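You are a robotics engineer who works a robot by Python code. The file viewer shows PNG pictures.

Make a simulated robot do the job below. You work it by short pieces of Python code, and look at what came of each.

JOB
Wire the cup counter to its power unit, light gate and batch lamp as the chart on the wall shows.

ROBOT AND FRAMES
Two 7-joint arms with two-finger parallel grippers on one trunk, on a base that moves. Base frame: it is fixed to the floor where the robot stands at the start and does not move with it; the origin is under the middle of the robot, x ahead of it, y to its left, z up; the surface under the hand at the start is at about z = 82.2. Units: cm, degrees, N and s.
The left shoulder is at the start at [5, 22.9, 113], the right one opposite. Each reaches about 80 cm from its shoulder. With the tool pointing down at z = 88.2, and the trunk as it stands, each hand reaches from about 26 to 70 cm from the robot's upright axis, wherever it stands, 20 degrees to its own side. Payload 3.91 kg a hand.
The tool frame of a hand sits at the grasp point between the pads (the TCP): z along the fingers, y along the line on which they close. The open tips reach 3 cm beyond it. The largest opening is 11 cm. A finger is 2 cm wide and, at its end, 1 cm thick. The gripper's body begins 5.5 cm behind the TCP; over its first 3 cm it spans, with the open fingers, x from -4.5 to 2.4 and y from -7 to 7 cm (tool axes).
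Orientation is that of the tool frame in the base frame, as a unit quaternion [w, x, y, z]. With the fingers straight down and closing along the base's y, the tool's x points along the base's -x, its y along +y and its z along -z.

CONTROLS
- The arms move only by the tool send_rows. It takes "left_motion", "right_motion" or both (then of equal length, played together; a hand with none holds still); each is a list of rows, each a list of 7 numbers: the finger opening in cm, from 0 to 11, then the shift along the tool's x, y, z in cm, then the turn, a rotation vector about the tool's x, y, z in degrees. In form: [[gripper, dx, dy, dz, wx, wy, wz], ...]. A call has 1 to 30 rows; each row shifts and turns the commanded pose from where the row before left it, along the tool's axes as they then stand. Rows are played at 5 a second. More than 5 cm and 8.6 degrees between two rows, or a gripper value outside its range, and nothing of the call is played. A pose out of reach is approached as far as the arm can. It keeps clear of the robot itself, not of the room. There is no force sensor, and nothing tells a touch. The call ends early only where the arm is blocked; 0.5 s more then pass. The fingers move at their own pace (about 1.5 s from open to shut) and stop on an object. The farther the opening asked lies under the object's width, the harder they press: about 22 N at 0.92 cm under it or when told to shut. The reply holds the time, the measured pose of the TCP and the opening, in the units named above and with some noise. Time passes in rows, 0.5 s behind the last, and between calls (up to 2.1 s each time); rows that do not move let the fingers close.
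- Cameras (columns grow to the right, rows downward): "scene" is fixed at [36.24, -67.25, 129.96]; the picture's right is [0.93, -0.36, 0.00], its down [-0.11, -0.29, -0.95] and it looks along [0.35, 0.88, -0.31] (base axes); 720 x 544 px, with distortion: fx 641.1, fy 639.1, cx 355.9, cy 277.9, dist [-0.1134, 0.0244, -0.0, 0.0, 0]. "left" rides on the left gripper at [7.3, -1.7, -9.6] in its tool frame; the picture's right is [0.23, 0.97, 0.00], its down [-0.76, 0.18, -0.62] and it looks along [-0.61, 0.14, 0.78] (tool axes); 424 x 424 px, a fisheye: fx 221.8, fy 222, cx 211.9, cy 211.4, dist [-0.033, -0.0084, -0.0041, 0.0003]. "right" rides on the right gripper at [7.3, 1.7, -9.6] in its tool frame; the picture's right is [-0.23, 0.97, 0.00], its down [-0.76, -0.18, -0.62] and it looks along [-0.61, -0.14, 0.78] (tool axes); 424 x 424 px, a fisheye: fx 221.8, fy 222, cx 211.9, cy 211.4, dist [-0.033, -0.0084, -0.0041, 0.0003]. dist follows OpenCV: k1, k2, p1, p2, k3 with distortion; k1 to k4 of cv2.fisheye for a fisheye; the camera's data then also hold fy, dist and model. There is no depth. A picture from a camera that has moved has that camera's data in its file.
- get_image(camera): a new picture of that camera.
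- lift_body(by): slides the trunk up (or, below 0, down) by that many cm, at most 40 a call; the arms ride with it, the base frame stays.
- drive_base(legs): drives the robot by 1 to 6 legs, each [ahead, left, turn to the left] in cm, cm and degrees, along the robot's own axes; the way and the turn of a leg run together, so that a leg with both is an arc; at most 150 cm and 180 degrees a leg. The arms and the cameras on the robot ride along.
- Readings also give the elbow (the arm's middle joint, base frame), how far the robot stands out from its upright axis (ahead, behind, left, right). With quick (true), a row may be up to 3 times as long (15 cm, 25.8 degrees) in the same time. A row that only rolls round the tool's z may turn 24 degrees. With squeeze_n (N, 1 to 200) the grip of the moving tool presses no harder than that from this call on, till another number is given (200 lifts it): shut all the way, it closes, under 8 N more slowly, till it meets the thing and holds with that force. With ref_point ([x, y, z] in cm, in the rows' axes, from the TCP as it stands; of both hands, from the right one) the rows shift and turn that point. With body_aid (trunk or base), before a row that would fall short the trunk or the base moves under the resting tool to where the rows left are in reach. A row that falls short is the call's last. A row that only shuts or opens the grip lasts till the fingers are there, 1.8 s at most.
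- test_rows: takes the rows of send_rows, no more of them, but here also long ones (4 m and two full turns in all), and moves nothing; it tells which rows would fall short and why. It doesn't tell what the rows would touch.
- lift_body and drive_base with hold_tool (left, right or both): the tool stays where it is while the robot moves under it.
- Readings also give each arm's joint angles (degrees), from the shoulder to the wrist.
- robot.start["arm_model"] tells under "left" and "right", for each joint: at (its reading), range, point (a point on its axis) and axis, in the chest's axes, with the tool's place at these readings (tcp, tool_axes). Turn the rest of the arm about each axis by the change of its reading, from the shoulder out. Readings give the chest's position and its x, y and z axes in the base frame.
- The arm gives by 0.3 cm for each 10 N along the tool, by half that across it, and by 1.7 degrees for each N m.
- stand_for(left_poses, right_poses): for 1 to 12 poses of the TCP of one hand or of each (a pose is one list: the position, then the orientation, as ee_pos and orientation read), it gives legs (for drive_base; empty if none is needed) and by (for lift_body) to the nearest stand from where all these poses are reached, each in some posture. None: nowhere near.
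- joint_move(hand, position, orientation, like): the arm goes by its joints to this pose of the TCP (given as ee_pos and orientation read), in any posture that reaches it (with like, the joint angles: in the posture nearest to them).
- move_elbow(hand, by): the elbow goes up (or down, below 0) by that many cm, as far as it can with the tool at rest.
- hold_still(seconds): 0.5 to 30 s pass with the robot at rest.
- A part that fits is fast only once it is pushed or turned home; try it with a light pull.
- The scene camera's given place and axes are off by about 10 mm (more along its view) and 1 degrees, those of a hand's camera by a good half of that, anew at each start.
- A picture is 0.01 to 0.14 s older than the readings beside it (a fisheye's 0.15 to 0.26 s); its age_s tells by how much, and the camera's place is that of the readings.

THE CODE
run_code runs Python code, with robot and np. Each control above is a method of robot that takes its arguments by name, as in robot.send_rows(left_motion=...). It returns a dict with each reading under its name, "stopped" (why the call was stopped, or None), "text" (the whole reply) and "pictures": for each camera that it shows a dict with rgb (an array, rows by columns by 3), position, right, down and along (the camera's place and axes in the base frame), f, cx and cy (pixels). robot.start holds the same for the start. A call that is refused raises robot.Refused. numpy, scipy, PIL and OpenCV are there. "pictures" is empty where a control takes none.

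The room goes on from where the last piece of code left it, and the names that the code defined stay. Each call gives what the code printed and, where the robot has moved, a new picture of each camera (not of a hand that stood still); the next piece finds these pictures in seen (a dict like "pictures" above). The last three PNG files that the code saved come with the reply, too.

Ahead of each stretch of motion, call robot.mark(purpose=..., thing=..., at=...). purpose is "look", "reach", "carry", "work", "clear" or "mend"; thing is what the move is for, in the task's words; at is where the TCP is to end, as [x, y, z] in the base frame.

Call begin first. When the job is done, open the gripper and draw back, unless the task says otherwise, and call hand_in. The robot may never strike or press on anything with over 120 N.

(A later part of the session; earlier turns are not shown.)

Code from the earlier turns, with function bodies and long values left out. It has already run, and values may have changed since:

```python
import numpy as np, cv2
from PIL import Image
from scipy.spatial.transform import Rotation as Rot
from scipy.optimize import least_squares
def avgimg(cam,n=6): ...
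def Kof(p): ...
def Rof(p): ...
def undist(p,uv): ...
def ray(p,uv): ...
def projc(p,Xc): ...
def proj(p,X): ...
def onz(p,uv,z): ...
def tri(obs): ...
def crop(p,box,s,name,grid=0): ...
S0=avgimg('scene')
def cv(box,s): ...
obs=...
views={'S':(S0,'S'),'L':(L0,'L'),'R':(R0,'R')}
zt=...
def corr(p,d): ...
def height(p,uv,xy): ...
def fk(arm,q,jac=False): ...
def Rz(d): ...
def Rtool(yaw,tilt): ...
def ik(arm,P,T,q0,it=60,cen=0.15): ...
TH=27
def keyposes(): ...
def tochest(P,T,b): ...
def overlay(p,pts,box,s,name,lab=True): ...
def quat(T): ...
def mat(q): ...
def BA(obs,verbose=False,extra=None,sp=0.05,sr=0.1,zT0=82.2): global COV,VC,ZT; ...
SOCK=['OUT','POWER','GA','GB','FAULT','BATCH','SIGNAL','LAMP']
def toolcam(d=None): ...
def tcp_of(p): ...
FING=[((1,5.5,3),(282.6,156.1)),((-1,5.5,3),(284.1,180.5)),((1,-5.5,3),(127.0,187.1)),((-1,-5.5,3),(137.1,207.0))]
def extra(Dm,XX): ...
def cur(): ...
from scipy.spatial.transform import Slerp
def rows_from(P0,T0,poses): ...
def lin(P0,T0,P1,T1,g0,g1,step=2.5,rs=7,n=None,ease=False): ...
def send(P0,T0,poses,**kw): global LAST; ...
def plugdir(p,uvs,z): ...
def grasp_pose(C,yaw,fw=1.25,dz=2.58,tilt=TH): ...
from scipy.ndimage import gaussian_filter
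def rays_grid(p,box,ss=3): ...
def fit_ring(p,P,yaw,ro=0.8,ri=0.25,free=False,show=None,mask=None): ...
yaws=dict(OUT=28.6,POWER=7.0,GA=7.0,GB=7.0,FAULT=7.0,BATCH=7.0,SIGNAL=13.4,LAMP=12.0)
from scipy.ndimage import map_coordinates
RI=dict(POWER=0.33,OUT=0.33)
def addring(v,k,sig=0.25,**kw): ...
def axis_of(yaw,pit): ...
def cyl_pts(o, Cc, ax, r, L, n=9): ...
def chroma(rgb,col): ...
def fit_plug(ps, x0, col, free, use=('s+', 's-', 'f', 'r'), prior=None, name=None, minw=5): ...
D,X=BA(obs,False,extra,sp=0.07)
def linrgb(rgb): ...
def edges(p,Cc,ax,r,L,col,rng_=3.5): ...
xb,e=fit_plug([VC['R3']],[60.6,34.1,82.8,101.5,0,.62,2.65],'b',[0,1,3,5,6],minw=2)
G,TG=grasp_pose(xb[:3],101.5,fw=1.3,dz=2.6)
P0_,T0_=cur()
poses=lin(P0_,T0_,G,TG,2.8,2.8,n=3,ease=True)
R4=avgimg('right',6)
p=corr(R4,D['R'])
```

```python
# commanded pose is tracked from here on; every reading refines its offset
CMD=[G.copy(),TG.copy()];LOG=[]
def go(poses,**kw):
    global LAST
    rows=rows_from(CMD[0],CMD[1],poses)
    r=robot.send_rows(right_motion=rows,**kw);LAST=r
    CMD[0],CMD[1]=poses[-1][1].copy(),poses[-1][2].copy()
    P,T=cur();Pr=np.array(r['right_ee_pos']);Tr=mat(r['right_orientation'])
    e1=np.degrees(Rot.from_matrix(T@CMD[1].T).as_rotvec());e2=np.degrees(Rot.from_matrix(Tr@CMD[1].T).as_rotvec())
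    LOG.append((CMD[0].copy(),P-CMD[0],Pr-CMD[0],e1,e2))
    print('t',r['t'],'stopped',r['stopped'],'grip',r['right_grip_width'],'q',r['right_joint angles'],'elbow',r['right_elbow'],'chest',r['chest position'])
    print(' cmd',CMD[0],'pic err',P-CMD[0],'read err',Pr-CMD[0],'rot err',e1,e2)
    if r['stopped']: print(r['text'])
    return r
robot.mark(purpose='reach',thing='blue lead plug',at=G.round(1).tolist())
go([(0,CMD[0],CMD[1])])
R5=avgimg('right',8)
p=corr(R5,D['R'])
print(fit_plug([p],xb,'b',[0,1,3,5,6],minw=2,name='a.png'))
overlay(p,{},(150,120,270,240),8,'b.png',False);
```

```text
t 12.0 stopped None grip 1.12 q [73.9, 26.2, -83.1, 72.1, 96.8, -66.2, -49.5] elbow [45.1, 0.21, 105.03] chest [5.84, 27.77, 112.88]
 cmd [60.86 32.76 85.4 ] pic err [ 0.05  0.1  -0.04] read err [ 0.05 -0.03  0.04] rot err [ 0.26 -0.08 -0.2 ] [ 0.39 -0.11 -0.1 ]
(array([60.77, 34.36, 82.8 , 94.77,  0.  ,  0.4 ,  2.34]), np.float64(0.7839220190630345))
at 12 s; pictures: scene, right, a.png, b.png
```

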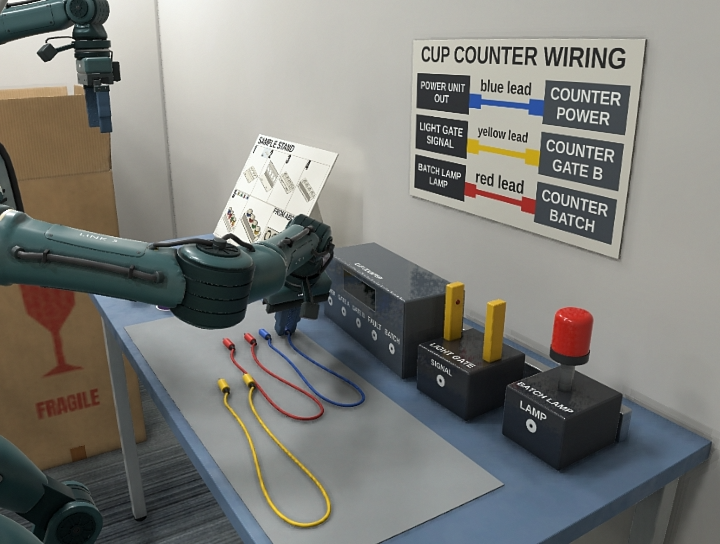

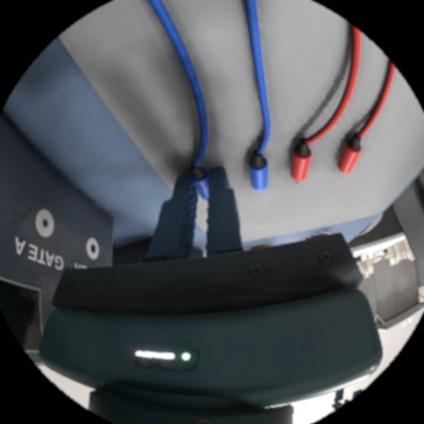

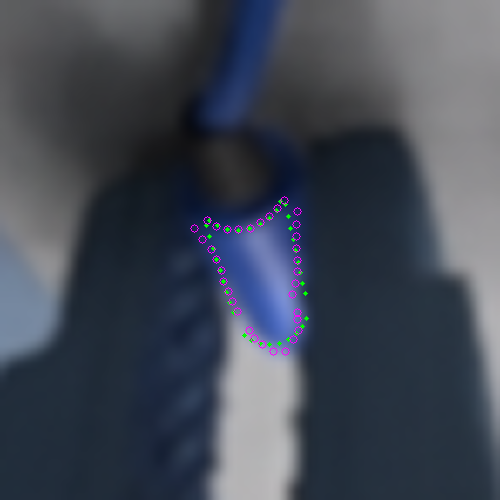

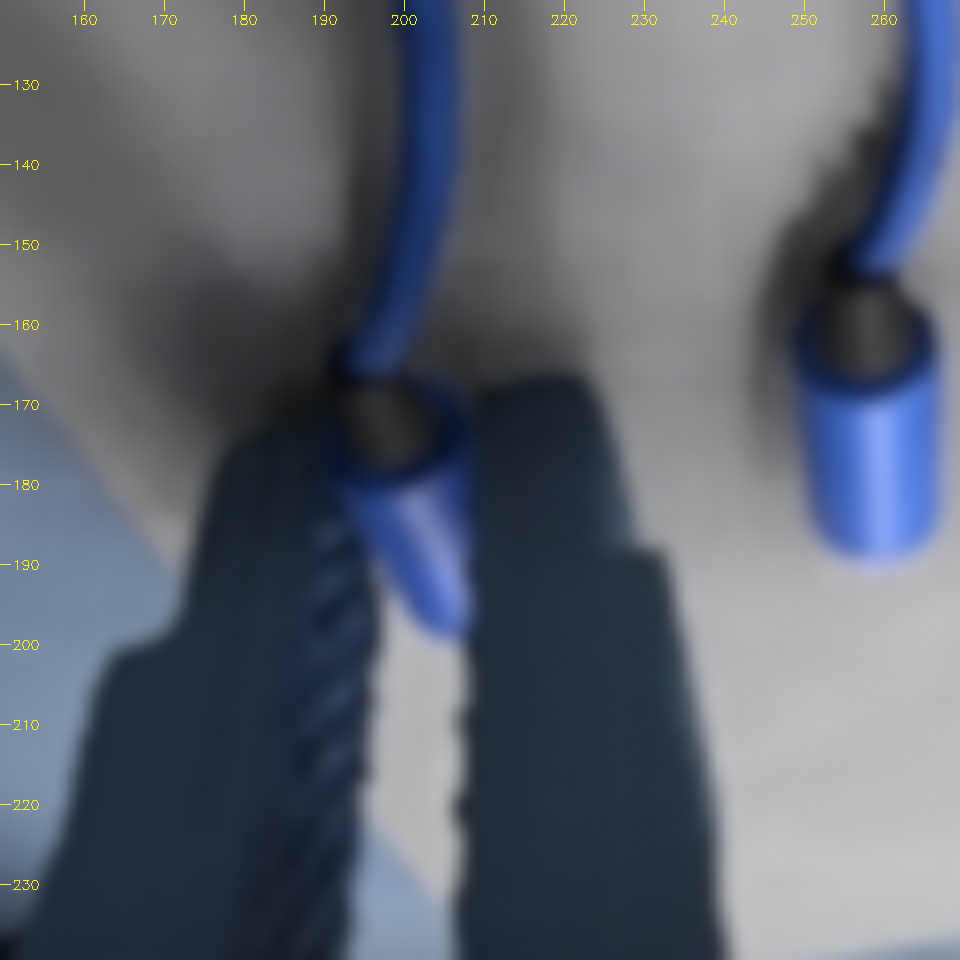

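```python
views['R4']=(R4,'R');VC['R4']=corr(R4,D['R'])
for k in ['GA','POWER']: addring('R4',k)
x4,_=fit_plug([corr(R4,D['R'])],xb,'b',[0,1,3,5,6],minw=2)
P4,T4=tcp_of(R4)
ct=T4.T@(x4[:3]-P4);at=T4.T@axis_of(x4[3],0);print(ct,at)
ct[1]=0
AT=np.array([-np.cos(np.radians(TH)),0,np.sin(np.radians(TH))]);print(AT)
tip_t=ct+AT*(1.3+1.0)
def smooth(P0,T0,P1,T1,g,n,lift=0,up_first=0.35,g1=None):
    # one flowing arc: rise first, turn and travel on the way
    sl=Slerp([0,1],Rot.from_matrix([T0,T1]));out=[]
    for i in range(1,n+1):
        s=i/n;a_=np.clip((s-0.06)/0.94,0,1);h=0.6*a_+0.4*(3*a_*a_-2*a_**3)
        u=min(1,s/up_first);u=np.sin(u*np.pi/2)
        P=P0+(P1-P0)*h;P[2]=P0[2]+(P1[2]-P0[2])*u+lift*np.sin(np.pi*s)
        out.append((g if g1 is None else g1,P,sl(h).as_matrix()))
    return out
def sock_pose(k,gap,tip=None):
    T=Rtool(yaws[k],TH);return X[k]-axis_of(yaws[k],0)*gap-T@(tip_t if tip is None else tip),T
Pp,Tp=sock_pose('POWER',2.5)
poses=smooth(CMD[0],CMD[1],Pp,Tp,0,15,lift=0.6)
rows=np.array(rows_from(CMD[0],CMD[1],poses));print(np.linalg.norm(rows[:,4:],axis=1).max(),Pp)
print(robot.test_rows(right_motion=rows.tolist())['text'])
robot.mark(purpose='carry',thing='blue lead plug to the counter POWER socket',at=Pp.round(1).tolist())
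go(poses)
R6=avgimg('right',8);S6=avgimg('scene',6)
overlay(corr(R6,D['R']),X,(60,130,330,280),4.5,'a.png',True)
overlay(corr(S6,D['S']),X,(250,250,380,370),8,'b.png',False);
```

```text
R4 GA [ 44.58 223.41] [-0.01  0.02  1.03] 5.9
R4 POWER [ 92.39 248.37] [-0.11  0.01  0.98] 3.6
[ 0.02 -0.04  2.85] [-0.89  0.01  0.46]
[-0.89  0.    0.45]
8.01942729453014 [63.81 35.8  88.67]
every row is in reach
t 15.4 stopped None grip 1.15 q [80.5, 15.1, -90.5, 78.7, 55.5, -76.0, 73.0] elbow [45.88, 6.62, 108.1] chest [5.77, 27.86, 113.19]
 cmd [63.81 35.8  88.67] pic err [ 0.19  0.16 -0.08] read err [ 0.27  0.06 -0.14] rot err [ 0.24 -0.25 -0.07] [ 0.14 -0.34 -0.13]
at 15 s; pictures: scene, right, a.png, b.png
```

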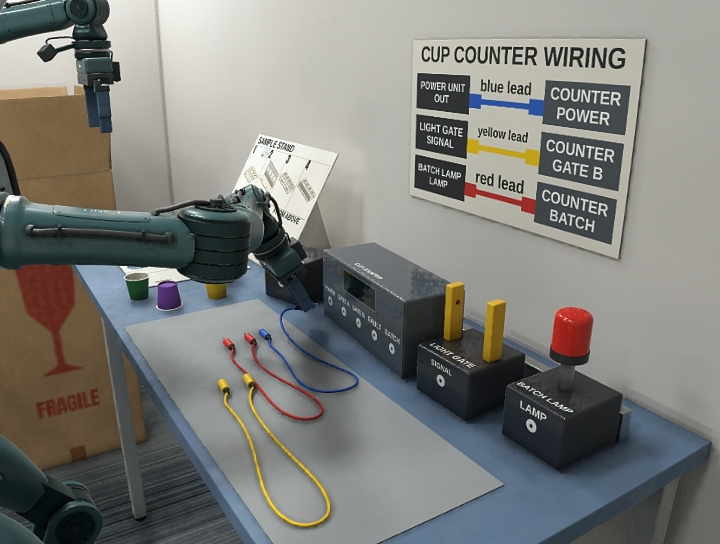

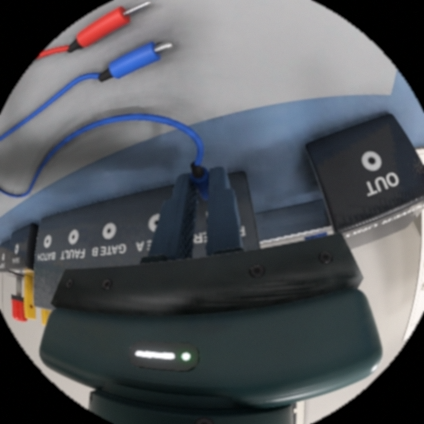

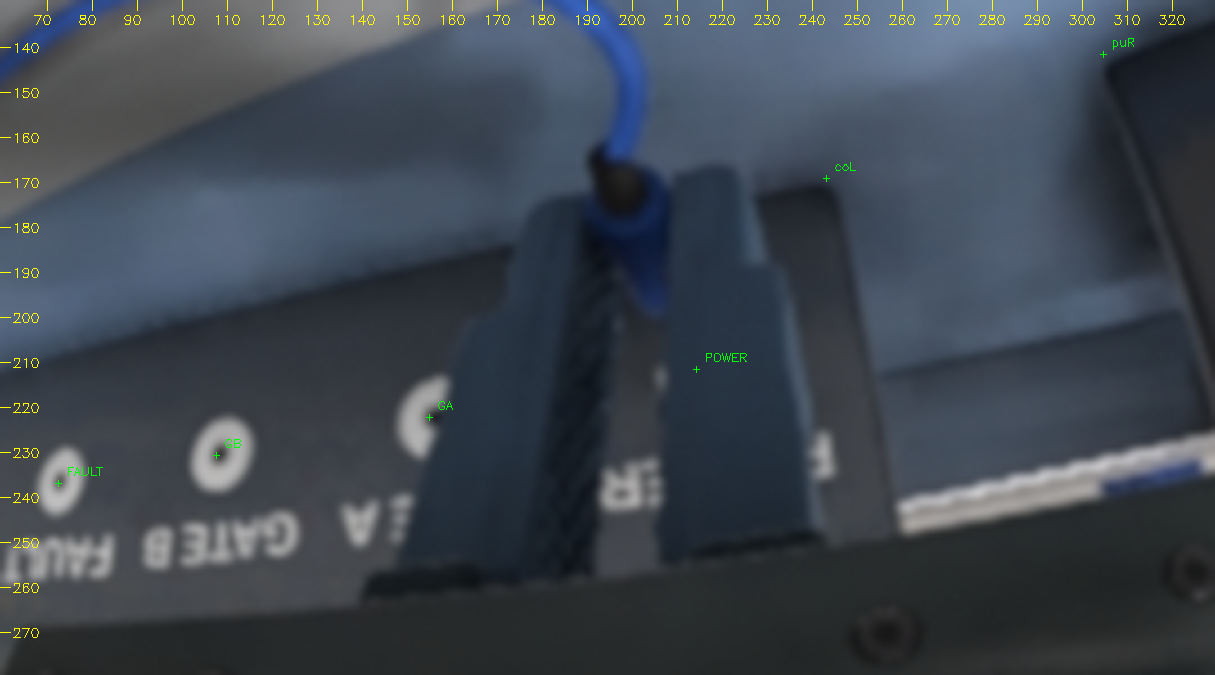

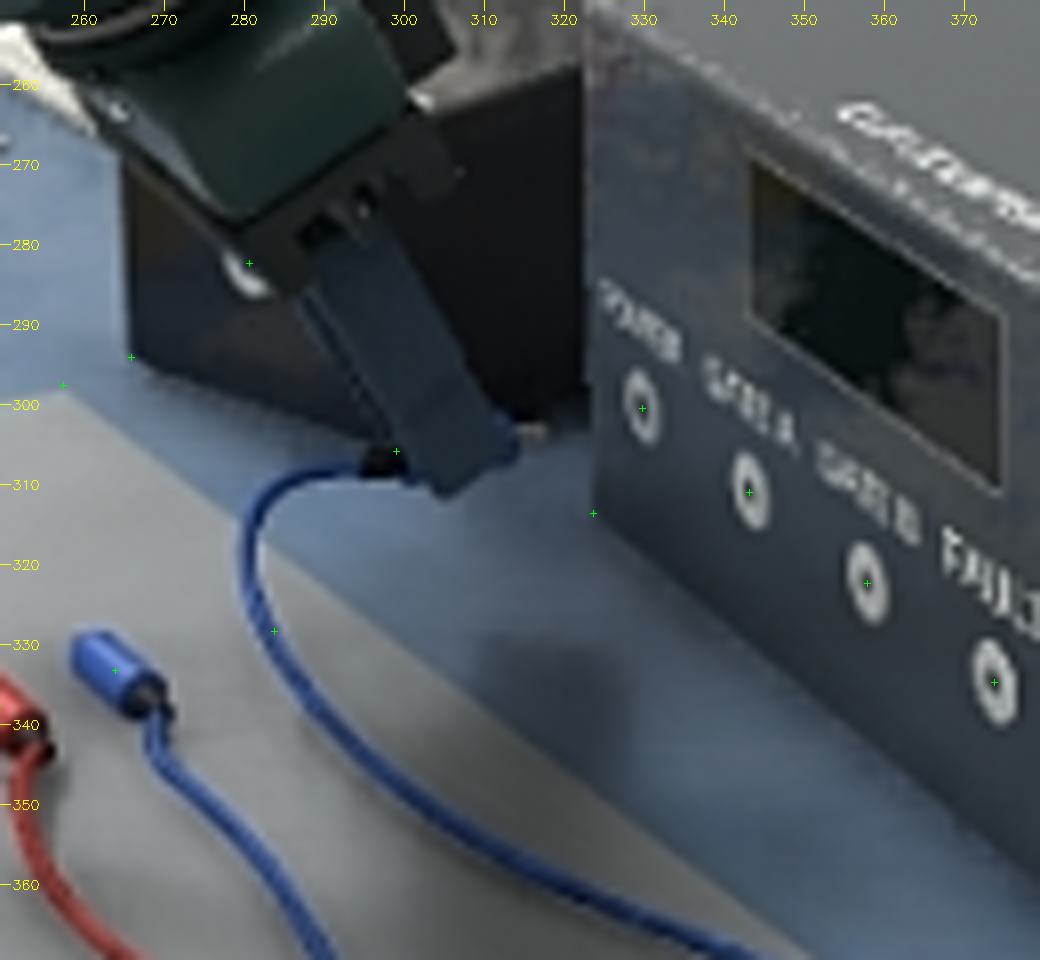

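```python
views['R6']=(R6,'R');VC['R6']=corr(R6,D['R'])
for k in ['OUT','GB','FAULT','BATCH']: addring('R6',k)
for k in ['b1','b2','r1','r2','y1','y2']: obs.pop(k,None)
Xold=dict(X)
D,X=BA(obs,True,extra,sp=0.07)
X.update({k:Xold[k] for k in ['b1','b2','r1','r2','y1','y2']})
for k in ['b1','r2']:
    print(k,fit_plug([VC['R3'],VC['R4'],VC['R6']],[*(X[k]-[0,0,.2]),101.5,0,.62,2.6],k[0],[0,1,2,3,4,5,6],minw=2,name=k+'.png',use=('s+','s-','f','r')))
def gam(a_,g=0.6): return (255*(a_/255.)**g).astype(np.uint8)
Image.fromarray(np.hstack([gam(crop(q,(180,155,225,215),9,None,10)) for q in (R4,R5,R6)])).save('a.png')
```

```text
R6 OUT [371.27 160.29] [-0.11  0.19  0.99] 6.0
R6 GB [108.61 230.57] [0.16 0.02 0.97] 3.2
R6 FAULT [ 72.96 236.57] [ 0.12 -0.02  0.96] 2.3
R6 BATCH [ 47.08 241.06] [ 0.09 -0.04  1.03] 2.2
D [[ 0.73 -0.07  0.18 -1.7  -1.18 -0.25]
 [-0.19  0.18 -0.5  -0.5   0.63 -0.14]
 [ 0.66 -0.11 -0.57 -0.18 -0.28 -0.51]] sd R [0.07 0.05 0.08 0.11 0.14 0.15] zT 82.3 cost 22.5
{'S': array([ 0.  , -0.  ,  0.  , -0.01, -0.01, -0.  ]), 'L': array([-0.  ,  0.03, -0.01, -0.08, -0.01, -0.01]), 'R': array([ 0.02, -0.02,  0.03,  0.06, -0.01,  0.04]), 'R1': array([ 0.05,  0.  , -0.01, -0.01,  0.02,  0.06]), 'L1': array([ 0.  , -0.03,  0.01,  0.06,  0.02,  0.01]), 'R2': array([ 0.  ,  0.03, -0.02, -0.03, -0.02, -0.01]), 'R3': array([-0.09, -0.05, -0.01,  0.03, -0.04,  0.01]), 'R4': array([ 0.03,  0.01, -0.02, -0.02,  0.02, -0.01]), 'R6': array([-0.01, -0.02, -0.04, -0.01,  0.02, -0.17])}
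OUT [63.81 49.11 86.16] {'S': [0.1, -0.1], 'L': [-0.1, -0.0], 'R': [-0.2, 0.3], 'R1': [-0.0, 0.1], 'R2': [0.0, 0.0], 'R6': [0.0, -0.1]}
POWER [69.93 36.56 86.15] {'S': [0.1, 0.0], 'L': [-0.1, -0.0], 'R': [-0.1, 0.3], 'R1': [0.1, -0.0], 'L1': [-0.0, 0.1], 'R2': [-0.0, -0.0], 'R3': [-0.1, -0.0], 'R4': [0.1, 0.1]}
GA [70.6  31.01 86.17] {'S': [-0.1, -0.0], 'L': [0.1, 0.1], 'R': [0.0, 0.0], 'R1': [0.2, -0.4], 'L1': [-0.0, 0.1], 'R2': [0.1, 0.2], 'R3': [-0.0, -0.1], 'R4': [-0.1, -0.0]}
GB [71.31 25.49 86.15] {'S': [0.0, 0.0], 'L': [0.1, 0.0], 'R1': [0.0, -0.0], 'L1': [0.1, -0.1], 'R2': [-0.1, 0.0], 'R3': [0.0, 0.0], 'R6': [-0.1, 0.0]}
FAULT [71.99 19.94 86.15] {'S': [-0.0, -0.0], 'L': [0.1, 0.1], 'R1': [0.1, -0.1], 'L1': [0.1, -0.1], 'R2': [-0.0, -0.1], 'R6': [0.1, 0.1]}
BATCH [72.66 14.35 86.16] {'S': [-0.0, 0.1], 'L': [-0.1, -0.0], 'R': [0.1, 0.0], 'L1': [-0.1, -0.0], 'R6': [0.1, 0.0]}
SIGNAL [75.09  2.66 86.16] {'S': [0.0, 0.0], 'R': [0.0, -0.0]}
LAMP [ 80.32 -11.66  86.15] {'S': [-0.0, 0.0], 'R': [0.1, -0.0], 'R1': [-0.3, 0.3]}
mat1 [59.61 52.35 82.26] {'S': [-0.0, -0.9], 'L': [-0.3, 0.1], 'R': [-0.2, -0.3]}
mat2 [33.31 46.69 82.25] {'S': [-0.1, -0.3], 'L': [-0.1, -0.2], 'R': [0.3, 0.2], 'R1': [-0.0, -0.4], 'L1': [-0.2, 0.3]}
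mat3 [ 47.81 -21.34  82.3 ] {'L': [-0.2, 0.0], 'R': [0.1, -0.0]}
mat4 [ 74.02 -16.14  82.22] {'S': [-0.0, -0.4], 'L': [-0.2, 0.2], 'R': [-0.3, -0.0], 'R1': [-0.3, -0.2]}
h1 [37.06 82.25 82.32] {'S': [-0.0, 0.4], 'L': [0.1, 0.1], 'R1': [0.0, 0.2], 'L1': [0.0, -0.1]}
h2 [43.1  83.53 82.32] {'S': [0.1, 0.2], 'L': [0.1, 0.0], 'R1': [-0.0, 0.2], 'L1': [0.1, -0.2]}
h3 [49.18 84.86 82.31] {'S': [-0.2, 0.2], 'L': [-0.0, 0.2], 'R1': [-0.0, 0.3], 'L1': [0.1, -0.2]}
h4 [55.24 86.04 82.3 ] {'S': [-0.3, 0.1], 'L': [0.2, 0.1], 'R1': [-0.1, 0.6], 'L1': [-0.1, -0.2]}
tc1 [21.09 97.31 82.29] {'S': [-0.1, -0.3], 'L': [-0.3, -0.0]}
card1 [32.25 87.71 82.31] {'S': [0.0, 0.2], 'L': [0.1, 0.1]}
puL [61.63 53.61 82.32] {'S': [0.2, -0.1], 'L': [0.1, -0.1], 'R': [0.0, -0.4], 'R2': [-0.1, -0.1]}
puR [66.33 45.09 82.32] {'S': [0.1, 0.4], 'L': [0.2, -0.1], 'R': [-0.5, 0.0], 'R2': [0.1, 0.4]}
coL [69.67 39.73 82.31] {'S': [-0.0, -0.2], 'L': [0.1, -0.2], 'R': [0.2, -0.4], 'R2': [-0.3, -0.2]}
coR [73.29 11.3  82.35] {'S': [0.3, 0.2], 'L': [0.2, -0.3], 'R': [0.1, -0.3]}
lgL [74.14  7.96 82.31] {'S': [0.2, -0.1], 'R': [-0.0, -0.7]}
lgR [76.67 -2.44 82.32] {'S': [0.1, 0.0], 'R': [0.1, -0.3]}
blL [79.55 -6.86 82.3 ] {'S': [0.2, -0.2], 'R': [-0.1, -0.9]}
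blR [ 81.63 -16.39  82.31] {'S': [-0.0, 0.2], 'R': [0.2, 0.2]}
b1 (array([ 56.98,  33.2 ,  82.85, 101.97,  -0.5 ,   0.62,   2.6 ]), np.float64(0.4091491620894252))
r2 (array([ 54.38,  31.98,  82.96, 102.06,   2.47,   0.65,   2.37]), np.float64(0.698352636437372))
at 15 s; pictures: b1.png, r2.png, a.png
```

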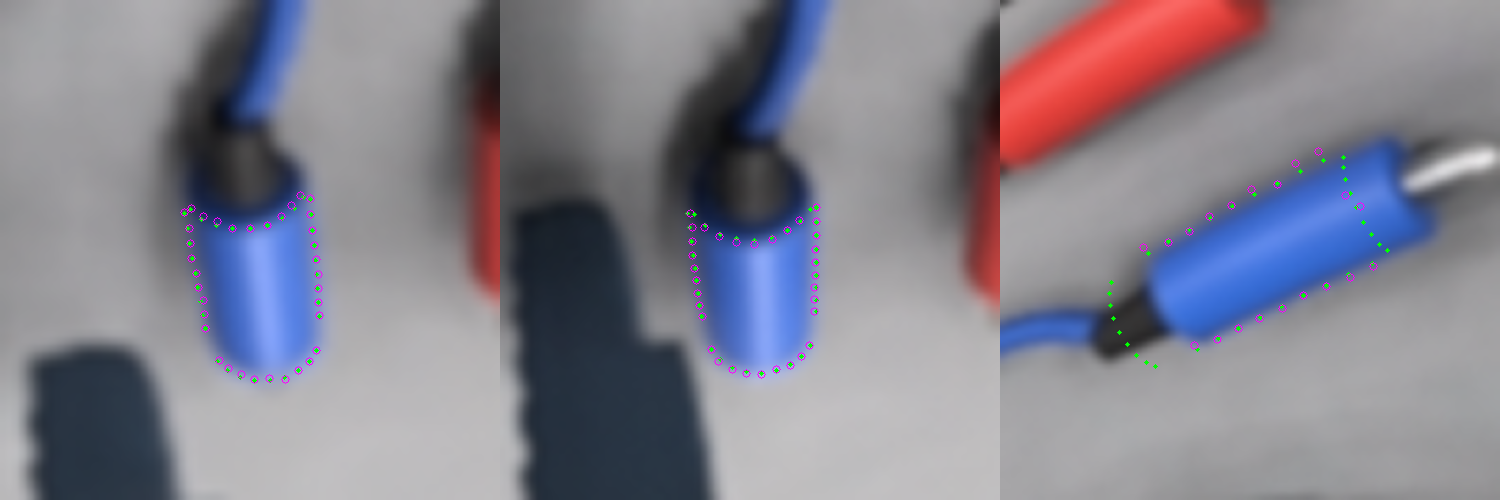

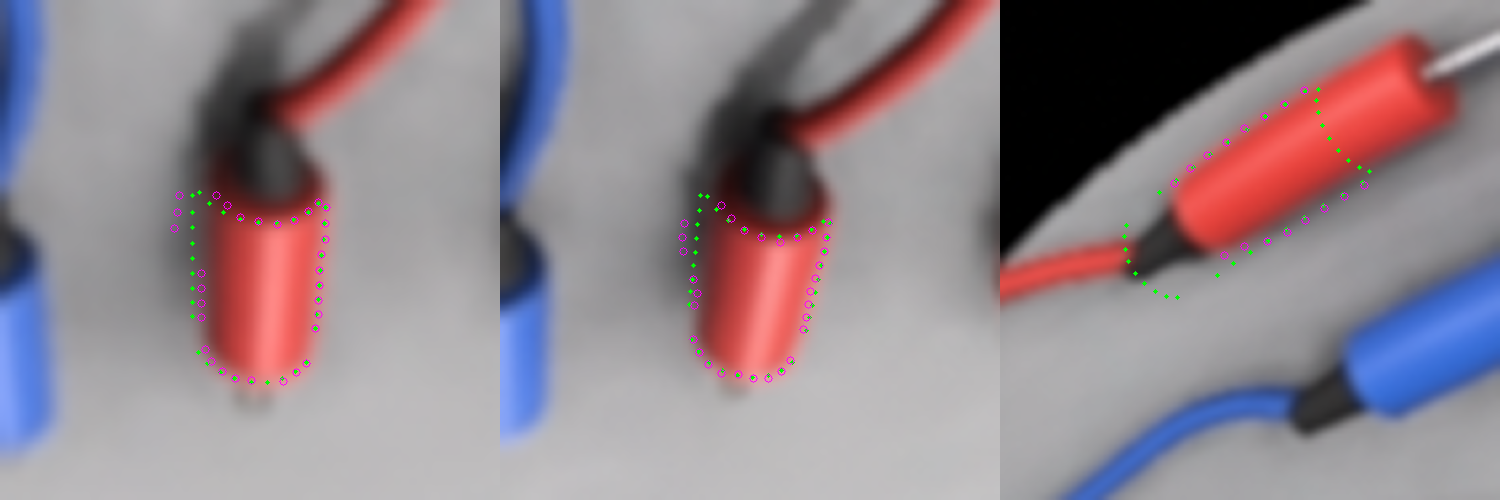

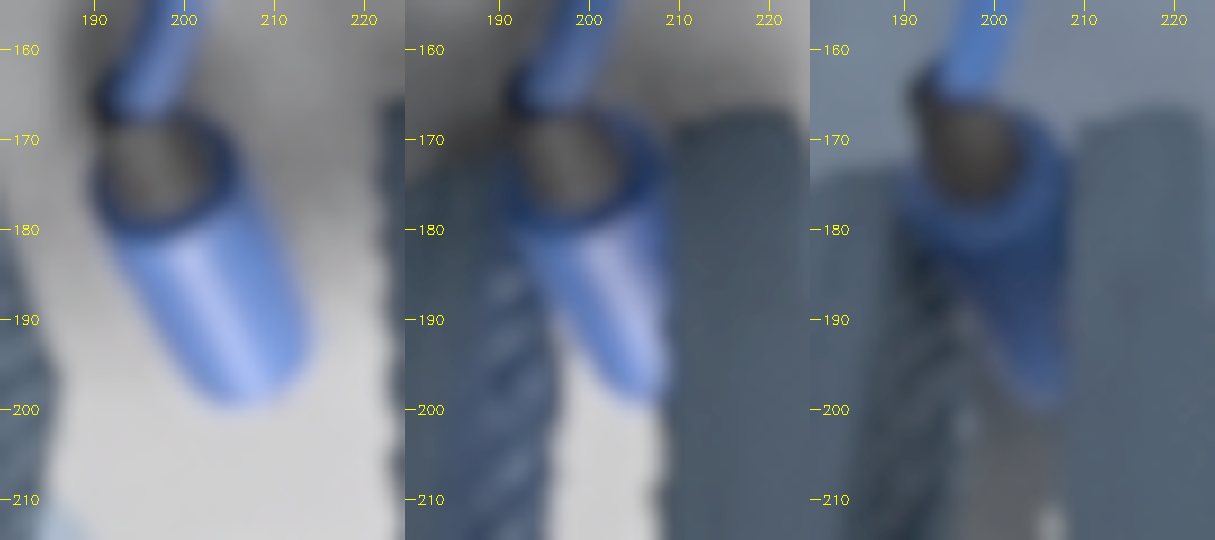

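```python
Image.fromarray(np.hstack([crop(q,(215,315,295,360),8,None,10) for q in (S0,S6)])).save('a.png')
crop(R6,(50,0,190,100),9,'b.png',10)
Image.fromarray(np.hstack([gam(crop(q,(285,285,345,320),11,None,10),0.7) for q in (S6,S0)])).save('c.png')
```

```text
at 15 s; pictures: a.png, b.png, c.png
```

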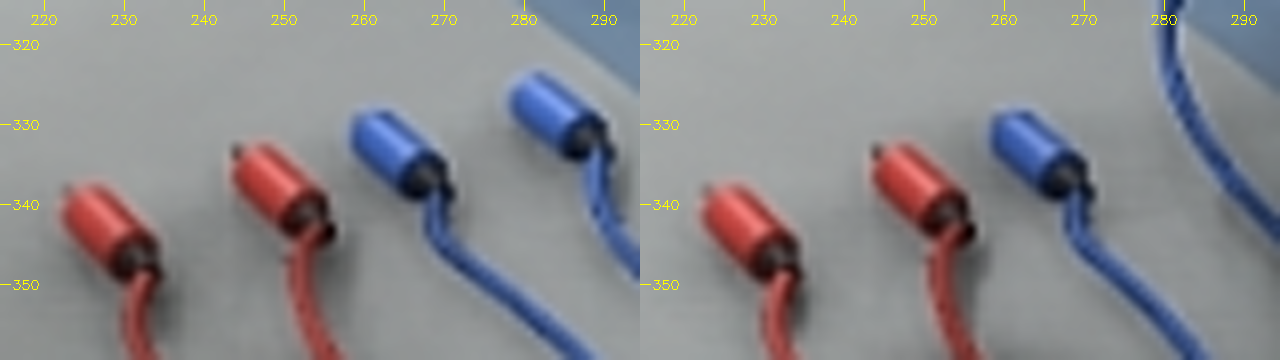

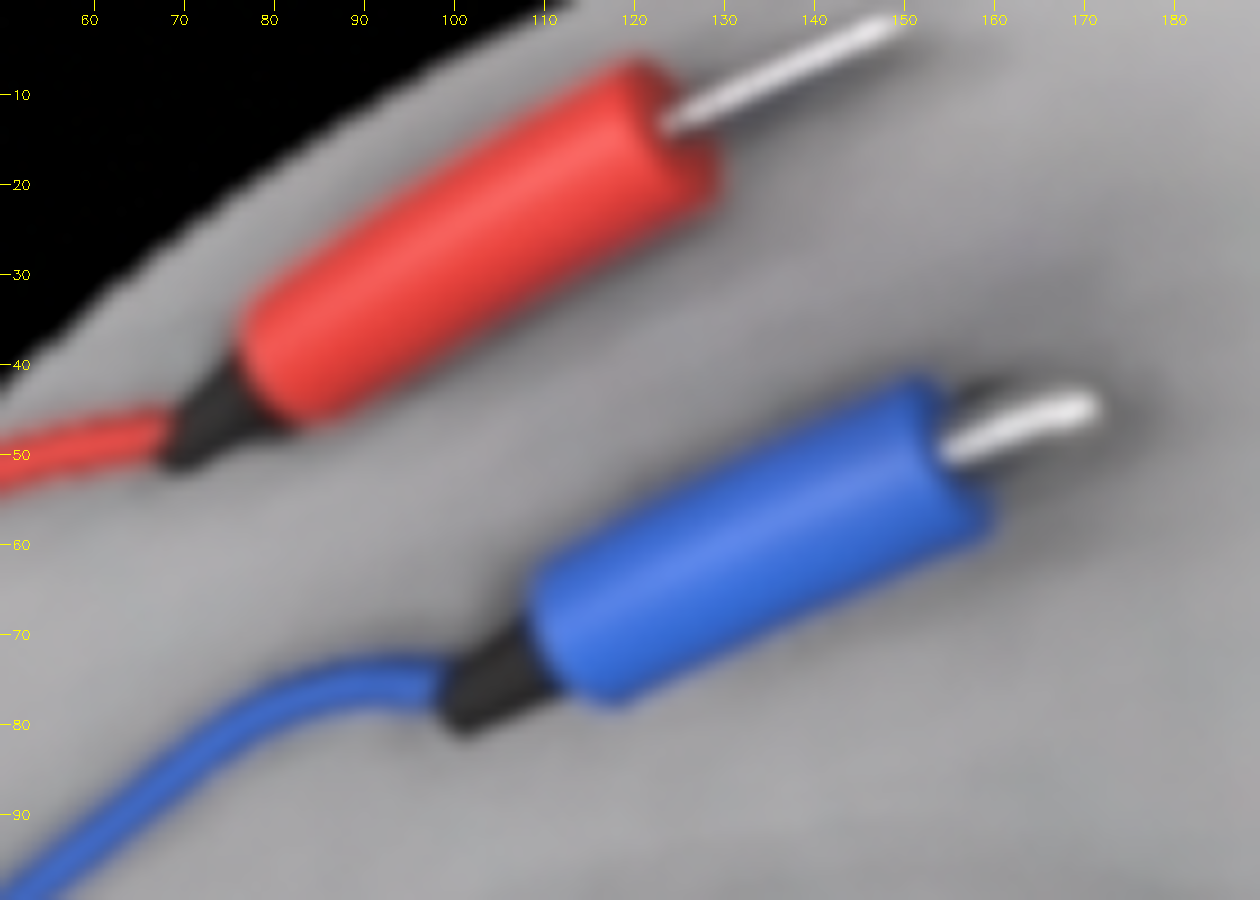

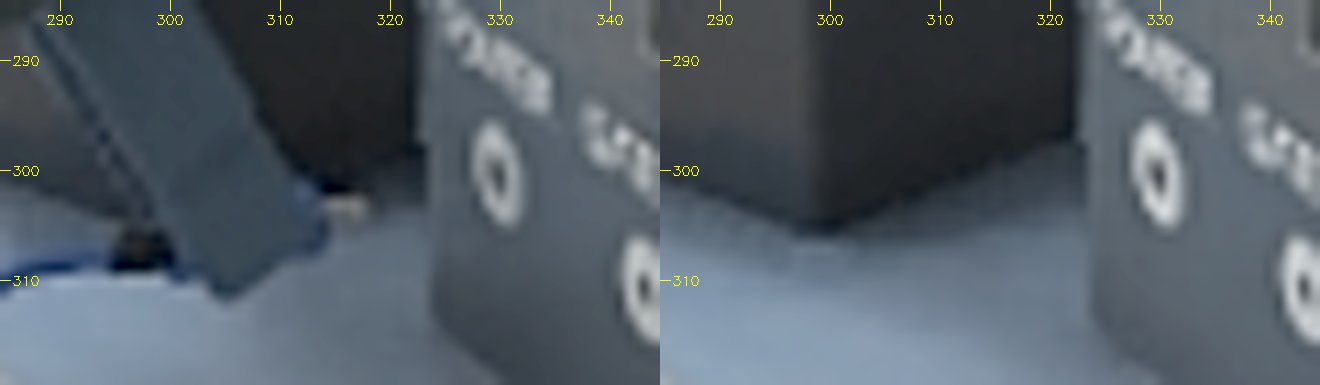

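```python
c9=cv((50,0),9)
for nm,uv6,uv4,uv3,uvs in [('b1 rear',c9(577,641),(257.7,161.7),(250.0,140.8),(267.3,336.7)),('r2 rear',c9(282,367),None,None,(252.8,341.4))]:
    o=[(VC['R6'],uv6),(VC['S'],uvs)];print(nm,tri(o))
    if uv4: print(tri([(VC['R6'],uv6),(VC['R4'],uv4)]),tri([(VC['R6'],uv6),(VC['R3'],uv3)]))
for z in (82.6,82.9):
    Q=[onz(VC['R6'],c9(*q),z) for q in [(577,641),(955,454),(1100,403),(282,367),(681,120),(895,22),(730,470),(790,622)]]
    print(z,Q[0],Q[1],Q[2],'L',np.linalg.norm(Q[1]-Q[0]),'pin',np.linalg.norm(Q[2]-Q[1]),'red L',np.linalg.norm(Q[4]-Q[3]),np.linalg.norm(Q[5]-Q[4]),'dia',np.linalg.norm(Q[7]-Q[6]))
for k,x0 in dict(b1=[56.8,33.7,82.6],r2=[54,32.7,82.6]).items():
    print(k,fit_plug([VC['R3'],VC['R4'],VC['R6']],[*x0,101.5,0,.62,2.6],k[0],[0,1,2,3,5,6],minw=2,name=k+'.png',use=('s+','s-','f','r')))
```

```text
b1 rear (array([57.17, 32.31, 82.79]), [np.float64(0.057474230336189584), np.float64(0.057474230336178066)])
(array([57.21, 32.23, 82.69]), [np.float64(0.06797430446527336), np.float64(0.06797430446526843)]) (array([57.22, 32.17, 82.58]), [np.float64(0.10614641136515235), np.float64(0.10614641136515832)])
r2 rear (array([54.41, 31.25, 82.8 ]), [np.float64(0.051489348002679146), np.float64(0.05148934800267562)])
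82.6 [57.31 32.22 82.6 ] [56.75 34.81 82.6 ] [56.61 35.69 82.6 ] L 2.6536923323900865 pin 0.8888139422952333 red L 2.7709810618127197 1.2502345294060315 dia 1.215292769384389
82.9 [57.19 32.34 82.9 ] [56.64 34.87 82.9 ] [56.5  35.72 82.9 ] L 2.583748970136407 pin 0.8653874754123619 red L 2.6979463208071954 1.217282101000912 dia 1.183261300861902
b1 (array([ 56.88,  33.6 ,  82.61, 101.89,   0.  ,   0.63,   2.61]), np.float64(0.8357582739475641))
r2 (array([ 54.03,  32.64,  82.52, 103.48,   0.  ,   0.64,   2.82]), np.float64(1.0017757163599041))
at 15 s; pictures: b1.png, r2.png
```

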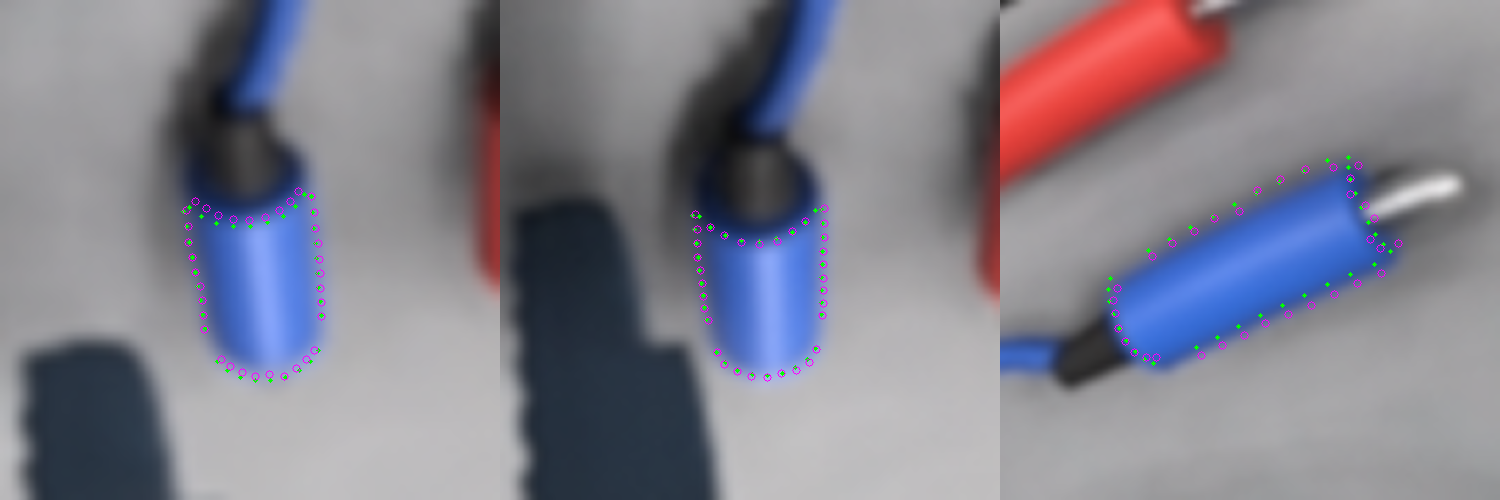

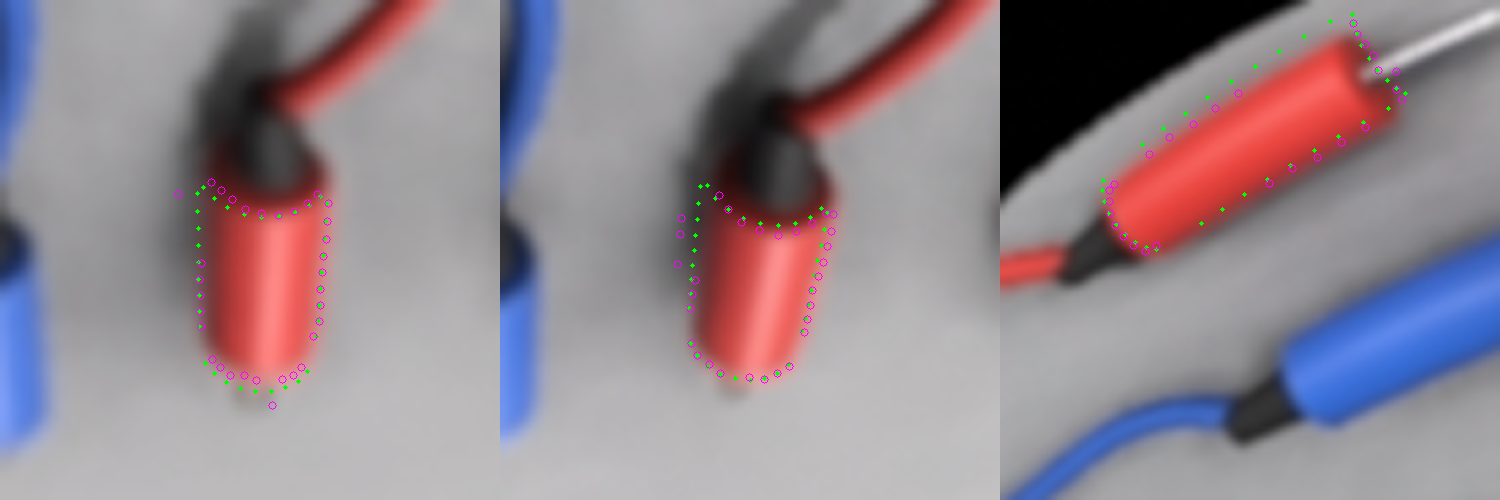

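```python
def plug_ends(v,k,x0,sig=0.4,use=('s+','s-','f','r'),name=None):
    x,e=fit_plug([VC[v]],x0,k[0],[0,1,3,5,6],minw=2,use=use,name=name)
    ax=axis_of(x[3],0)
    for s,n in((-.5,'r'),(.5,'f')):
        P=x[:3]+ax*s*x[6];uv=proj(VC[v],P)[0];obs.setdefault(k+n,{})[v]=(uv[0],uv[1],sig);X.setdefault(k+n,P)
    print(v,k,x,round(e,2))
init=dict(b2=[60.6,34.3],b1=[56.88,33.5],r2=[54.03,32.5],r1=[50.2,31.6])
# use the colour edge everywhere on the red plugs (their shadows mislead the other test)
_edges=edges
def edges(p,Cc,ax,r,L,col,rng_=3.5):
    P1,P2,lab=cyl_pts(np.array(p['position']),Cc,ax,r,L);u=proj(p,P1);t=proj(p,P2)-u;t/=np.linalg.norm(t,axis=1)[:,None]
    nrm=np.c_[-t[:,1],t[:,0]];e=np.array(p['position'])-Cc;e-=ax*(e@ax);cu=proj(p,Cc+r*.6*e/np.linalg.norm(e))[0];nrm*=np.sign(((u-cu)*nrm).sum(1))[:,None]
    f=p['rgb'].astype(float);ch=chroma(f,col)/(f.max(2)+15)*150;strong={'b':f[...,2],'r':f[...,0],'y':f[...,0]}[col]
    s=np.arange(-rng_-1,rng_+1.01,.1);E=[];W=[]
    def prof(im,q): return gaussian_filter(map_coordinates(im,[q[:,1],q[:,0]],order=1,mode='nearest'),5)
    for ui,ni,l in zip(u,nrm,lab):
        q=ui+s[:,None]*ni
        g=-np.gradient(prof(strong if l=='r' else ch,q))/.1
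        j=10+np.argmax(g[10:-10]);E.append(q[j]);W.append(g[j] if 10<j<len(s)-11 else 0)
    return np.array(E),nrm,np.array(W),lab
ims=[]
for v in ['R2','R3','R4']:
    row=[]
    for k in init:
        plug_ends(v,k,[*init[k],82.75,101.5,0,.6,2.6],name='t.png');row.append(np.array(Image.open('t.png').resize((300,300))))
    ims.append(np.hstack(row))
Image.fromarray(np.vstack(ims)).save('t.png')
for k,uv in dict(b1r=c9(577,641),b1f=c9(955,454),r2r=c9(282,367),r2f=c9(681,120)).items(): obs[k]['R6']=(uv[0],uv[1],0.6)
ENDS=[k+e for k in init for e in 'rf']
def extra(Dm,XX):
    tc=toolcam(Dm[2]);r=((proj(tc,np.array([f[0] for f in FING],float))-np.array([f[1] for f in FING]))/1.0).ravel()
    if XX is None: return r
    z=np.array([XX[k][2] for k in ENDS if k in XX]);zT=np.mean([XX[k][2] for k in zt])
    return np.r_[r,(z-z.mean())/.03,(z.mean()-zT-0.6)/.15]
Xold=dict(X)
D,X=BA(obs,True,extra,sp=0.07);X={**Xold,**X}
print(extra([0,0,D['R']],None))
```

```text
R2 b2 [ 60.66  34.14  82.75 102.42   0.     0.6    2.67] 0.17
R2 b1 [ 56.89  33.34  82.75 102.08   0.     0.6    2.71] 0.2
R2 r2 [ 54.11  32.28  82.75 102.18   0.     0.63   2.71] 0.25
R2 r1 [ 50.27  31.46  82.75 102.07   0.     0.62   2.69] 0.18
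R3 b2 [ 60.69  34.15  82.75 102.3    0.     0.58   2.65] 0.21
R3 b1 [ 56.92  33.31  82.75 102.49   0.     0.59   2.65] 0.22
R3 r2 [ 54.15  32.26  82.75 102.7    0.     0.59   2.72] 0.43
R3 r1 [ 50.35  31.38  82.75 103.     0.     0.62   2.7 ] 0.51
R4 b2 [ 60.7   34.23  82.75 101.64   0.     0.59   2.62] 0.24
R4 b1 [ 56.91  33.43  82.75 102.17   0.     0.59   2.66] 0.18
R4 r2 [ 54.12  32.39  82.75 103.21   0.     0.61   2.72] 0.28
R4 r1 [ 50.29  31.5   82.75 102.84   0.     0.63   2.77] 0.63
D [[ 0.6  -0.08  0.08 -1.7  -1.1  -0.25]
 [-0.16  0.18 -0.54 -0.55  0.61 -0.09]
 [ 0.6  -0.11 -0.57 -0.2  -0.22 -0.42]] sd R [0.06 0.05 0.09 0.11 0.14 0.15] zT 82.274 cost 32.2
{'S': array([ 0.  , -0.  ,  0.  , -0.01, -0.01, -0.  ]), 'L': array([-0.01,  0.03, -0.01, -0.06, -0.02, -0.01]), 'R': array([ 0.01, -0.03,  0.03,  0.08, -0.03,  0.02]), 'R1': array([ 0.06,  0.01, -0.02, -0.02,  0.01,  0.05]), 'L1': array([ 0.  , -0.02,  0.01,  0.04,  0.03,  0.01]), 'R2': array([-0.02,  0.01,  0.  , -0.09, -0.06,  0.03]), 'R3': array([-0.11, -0.03,  0.01,  0.  , -0.06,  0.12]), 'R4': array([ 0.03, -0.  , -0.02,  0.  ,  0.  , -0.14]), 'R6': array([-0.05,  0.01, -0.09,  0.03,  0.14, -0.24])}
OUT [63.84 49.16 86.15] {'S': [0.0, -0.1], 'L': [0.0, -0.0], 'R': [-0.2, 0.2], 'R1': [0.2, 0.0], 'R2': [0.2, -0.0], 'R6': [-0.0, 0.0]}
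POWER [69.98 36.55 86.15] {'S': [0.2, 0.1], 'L': [-0.2, 0.0], 'R': [-0.2, 0.3], 'R1': [0.1, 0.0], 'L1': [-0.0, 0.1], 'R2': [-0.0, -0.1], 'R3': [0.0, -0.0], 'R4': [0.1, 0.2]}
GA [70.64 31.   86.16] {'S': [-0.0, -0.0], 'L': [0.0, 0.1], 'R': [0.0, 0.0], 'R1': [0.2, -0.3], 'L1': [-0.0, 0.1], 'R2': [0.1, 0.1], 'R3': [-0.0, -0.1], 'R4': [-0.1, 0.0]}
GB [71.31 25.47 86.16] {'S': [-0.1, -0.0], 'L': [0.0, 0.0], 'R1': [-0.0, -0.0], 'L1': [0.1, -0.1], 'R2': [0.0, -0.1], 'R3': [-0.0, -0.0], 'R6': [0.1, 0.0]}
FAULT [71.99 19.92 86.16] {'S': [-0.1, -0.1], 'L': [0.1, 0.1], 'R1': [0.0, -0.0], 'L1': [0.1, -0.1], 'R2': [-0.0, -0.3], 'R6': [0.2, 0.1]}
BATCH [72.67 14.33 86.17] {'S': [-0.0, 0.1], 'L': [-0.1, -0.0], 'R': [0.1, 0.0], 'L1': [-0.1, -0.0], 'R6': [0.1, -0.0]}
SIGNAL [75.08  2.63 86.16] {'S': [0.0, 0.0], 'R': [0.0, -0.0]}
LAMP [ 80.31 -11.7   86.15] {'S': [-0.0, -0.0], 'R': [0.1, 0.0], 'R1': [-0.4, 0.4]}
mat1 [59.66 52.41 82.23] {'S': [-0.0, -0.9], 'L': [-0.2, 0.1], 'R': [-0.2, -0.3]}
mat2 [33.32 46.74 82.23] {'S': [-0.1, -0.2], 'L': [-0.1, -0.2], 'R': [0.2, 0.2], 'R1': [0.1, -0.4], 'L1': [-0.2, 0.3]}
mat3 [ 47.78 -21.36  82.27] {'L': [-0.2, 0.1], 'R': [0.1, -0.1]}
mat4 [ 74.01 -16.16  82.19] {'S': [-0.0, -0.3], 'L': [-0.1, 0.2], 'R': [-0.3, -0.0], 'R1': [-0.4, -0.1]}
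h1 [37.11 82.36 82.29] {'S': [-0.1, 0.4], 'L': [0.1, 0.0], 'R1': [-0.0, 0.2], 'L1': [0.0, -0.0]}
h2 [43.17 83.64 82.29] {'S': [0.0, 0.2], 'L': [0.1, 0.0], 'R1': [-0.1, 0.2], 'L1': [0.1, -0.1]}
h3 [49.26 84.97 82.28] {'S': [-0.2, 0.2], 'L': [-0.1, 0.2], 'R1': [-0.1, 0.3], 'L1': [0.1, -0.2]}
h4 [55.33 86.15 82.27] {'S': [-0.3, 0.1], 'L': [0.2, 0.1], 'R1': [-0.2, 0.6], 'L1': [-0.0, -0.2]}
tc1 [21.15 97.45 82.26] {'S': [-0.1, -0.3], 'L': [-0.3, 0.0]}
card1 [32.31 87.84 82.28] {'S': [-0.0, 0.2], 'L': [0.1, 0.1]}
puL [61.7  53.68 82.29] {'S': [0.3, -0.1], 'L': [0.2, -0.1], 'R': [0.0, -0.4], 'R2': [-0.0, -0.2]}
puR [66.39 45.13 82.3 ] {'S': [0.1, 0.4], 'L': [0.2, -0.1], 'R': [-0.5, 0.0], 'R2': [0.1, 0.3]}
coL [69.72 39.76 82.29] {'S': [0.0, -0.1], 'L': [0.1, -0.2], 'R': [0.2, -0.4], 'R2': [-0.3, -0.2]}
coR [73.3  11.28 82.33] {'S': [0.3, 0.2], 'L': [0.3, -0.3], 'R': [0.2, -0.3]}
lgL [74.15  7.95 82.29] {'S': [0.2, -0.1], 'R': [0.0, -0.7]}
lgR [76.67 -2.46 82.29] {'S': [0.1, 0.1], 'R': [0.1, -0.3]}
blL [79.56 -6.88 82.28] {'S': [0.2, -0.2], 'R': [-0.1, -0.9]}
blR [ 81.63 -16.42  82.29] {'S': [-0.1, 0.2], 'R': [0.2, 0.2]}
b2r [61.02 32.97 82.7 ] {'R2': [-0.1, 0.3], 'R3': [0.1, 0.0], 'R4': [-0.0, -0.2]}
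b2f [60.47 35.56 82.69] {'R2': [-0.3, 0.2], 'R3': [-0.1, -0.1], 'R4': [0.2, -0.0]}
b1r [57.23 32.16 82.69] {'R2': [-0.1, 0.3], 'R3': [-0.0, 0.2], 'R4': [-0.0, -0.1], 'R6': [-0.3, -0.2]}
b1f [56.67 34.75 82.7 ] {'R2': [-0.1, 0.0], 'R3': [-0.1, 0.1], 'R4': [0.0, -0.1], 'R6': [-0.0, -0.2]}
r2r [54.45 31.09 82.69] {'R2': [-0.1, 0.2], 'R3': [-0.1, 0.2], 'R4': [0.1, -0.1], 'R6': [-0.1, -0.0]}
r2f [53.85 33.76 82.69] {'R2': [0.1, 0.3], 'R3': [-0.1, 0.1], 'R4': [-0.2, -0.0], 'R6': [-0.6, -0.4]}
r1r [50.6  30.2  82.69] {'R2': [-0.1, -0.2], 'R3': [0.2, -0.1], 'R4': [-0.1, 0.2]}
r1f [50.   32.87 82.69] {'R2': [0.1, -0.0], 'R3': [-0.0, 0.1], 'R4': [-0.0, -0.1]}
[-0.53 -0.47 -0.38  0.49  1.28 -0.2   1.72  0.92]
at 15 s; pictures: t.png
```

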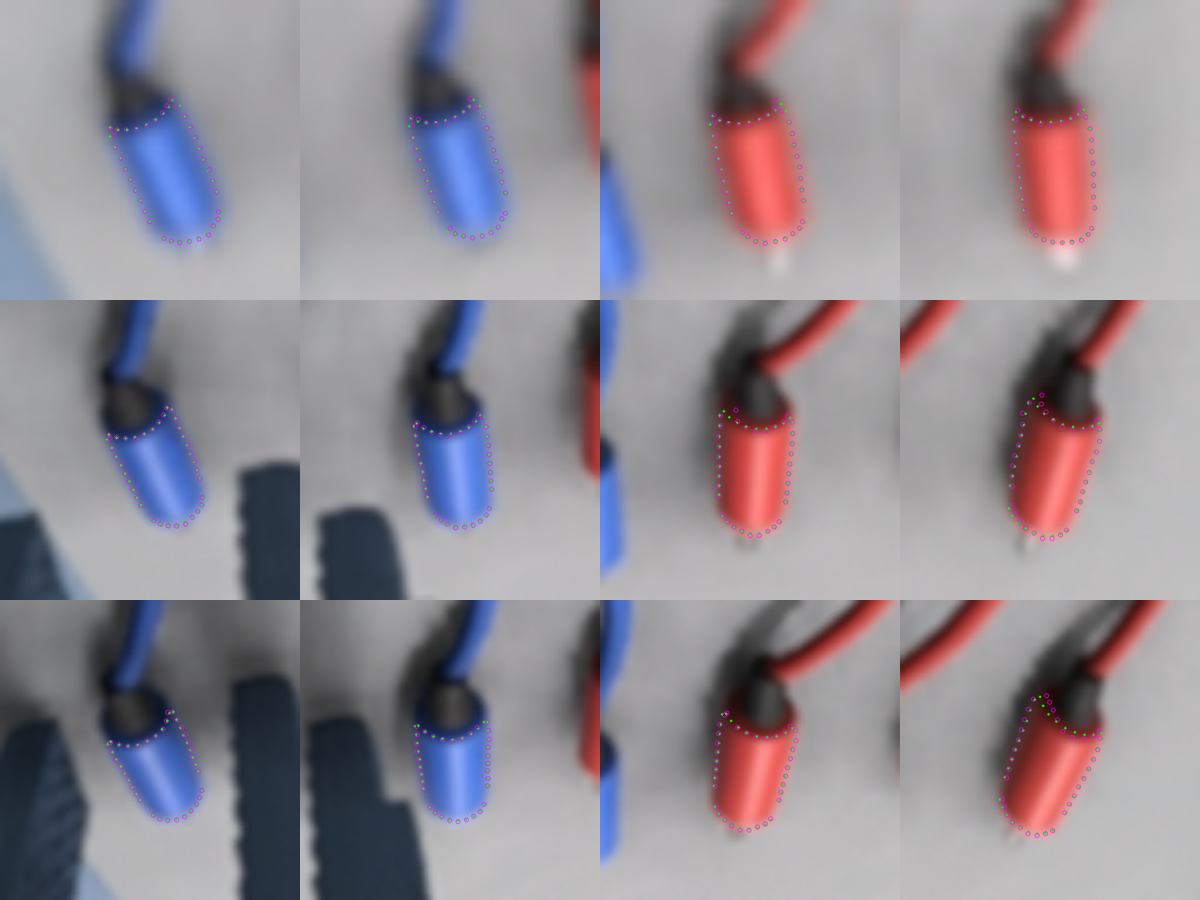

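```python
def tool_from_cam(vc):
    # true tool pose implied by a fitted camera pose
    tc=toolcam();T=Rof(vc)@Rof(tc).T;return np.array(vc['position'])-T@tc['position'],T
P4,T4=tool_from_cam(VC['R4']);P6,T6=tool_from_cam(VC['R6'])
print('R4 tool',P4,'cmd',G,'R6 tool',P6,'cmd',CMD[0],np.degrees(Rot.from_matrix(T6@CMD[1].T).as_rotvec()))
rt=T4.T@(X['b2r']-P4);ft=T4.T@(X['b2f']-P4);print(rt,ft)
def plug_overlay(p,Pr,ax,box,s,L=2.65,r=0.6,pin=0.9,pr=0.27,g=0.6,more=None):
    im=gam(crop(p,box,s,None,10),g).copy();e1=np.cross(ax,[0,0,1.]);e1/=np.linalg.norm(e1);e2=np.cross(ax,e1)
    th=np.linspace(0,2*np.pi,28)
    for d,rr,col in((0,r,(0,255,0)),(L,r,(0,255,0)),(L+pin,pr,(255,255,0))):
        for u in proj(p,Pr+ax*d+rr*(np.outer(np.cos(th),e1)+np.outer(np.sin(th),e2))):
            cv2.circle(im,tuple(((u-box[:2]+.5)*s).round().astype(int).tolist()),1,col,-1)
    for P in more or []:
        cv2.drawMarker(im,tuple(((proj(p,P)[0]-box[:2]+.5)*s).round().astype(int).tolist()),(255,0,0),cv2.MARKER_CROSS,9,1)
    return im
rt0=rt.copy();ft0=ft.copy();rt0[1]=ft0[1]=(rt[1]+ft[1])/2+0.06
at=(ft0-rt0)/np.linalg.norm(ft0-rt0)
Sv=dict(VC['S']);Sv['rgb']=S6['rgb']
ims=[plug_overlay(VC['R4'],X['b2r'],T4@(ft-rt)/np.linalg.norm(ft-rt),(180,155,225,215),12),plug_overlay(VC['R6'],P6+T6@rt0,T6@at,(180,155,225,215),12)]
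Image.fromarray(np.hstack(ims)).save('a.png')
Image.fromarray(plug_overlay(Sv,P6+T6@rt0,T6@at,(285,285,345,320),18,more=[P6+T6@np.array([x,-1.57,3]) for x in(-1,1)]+[X['POWER']])).save('b.png')
tip=P6+T6@(rt0+at*3.55);print('tip rel socket',Rz(7).T@(tip-X['POWER']),'axis',Rz(7).T@T6@at)
d=X['POWER']-X['BATCH'];print(np.degrees(np.arctan2(d[1],d[0]))-90)
```

```text
R4 tool [60.89 32.83 85.36] cmd [60.86 32.76 85.4 ] R6 tool [63.92 35.94 88.62] cmd [63.81 35.8  88.67] [ 0.08 -0.22  0.15]
[ 1.12 -0.15  2.42] [-1.24 -0.12  3.63]
tip rel socket [-2.43  0.07 -0.19] axis [ 1.  0. -0.]
6.899697321834992
at 15 s; pictures: a.png, b.png
```

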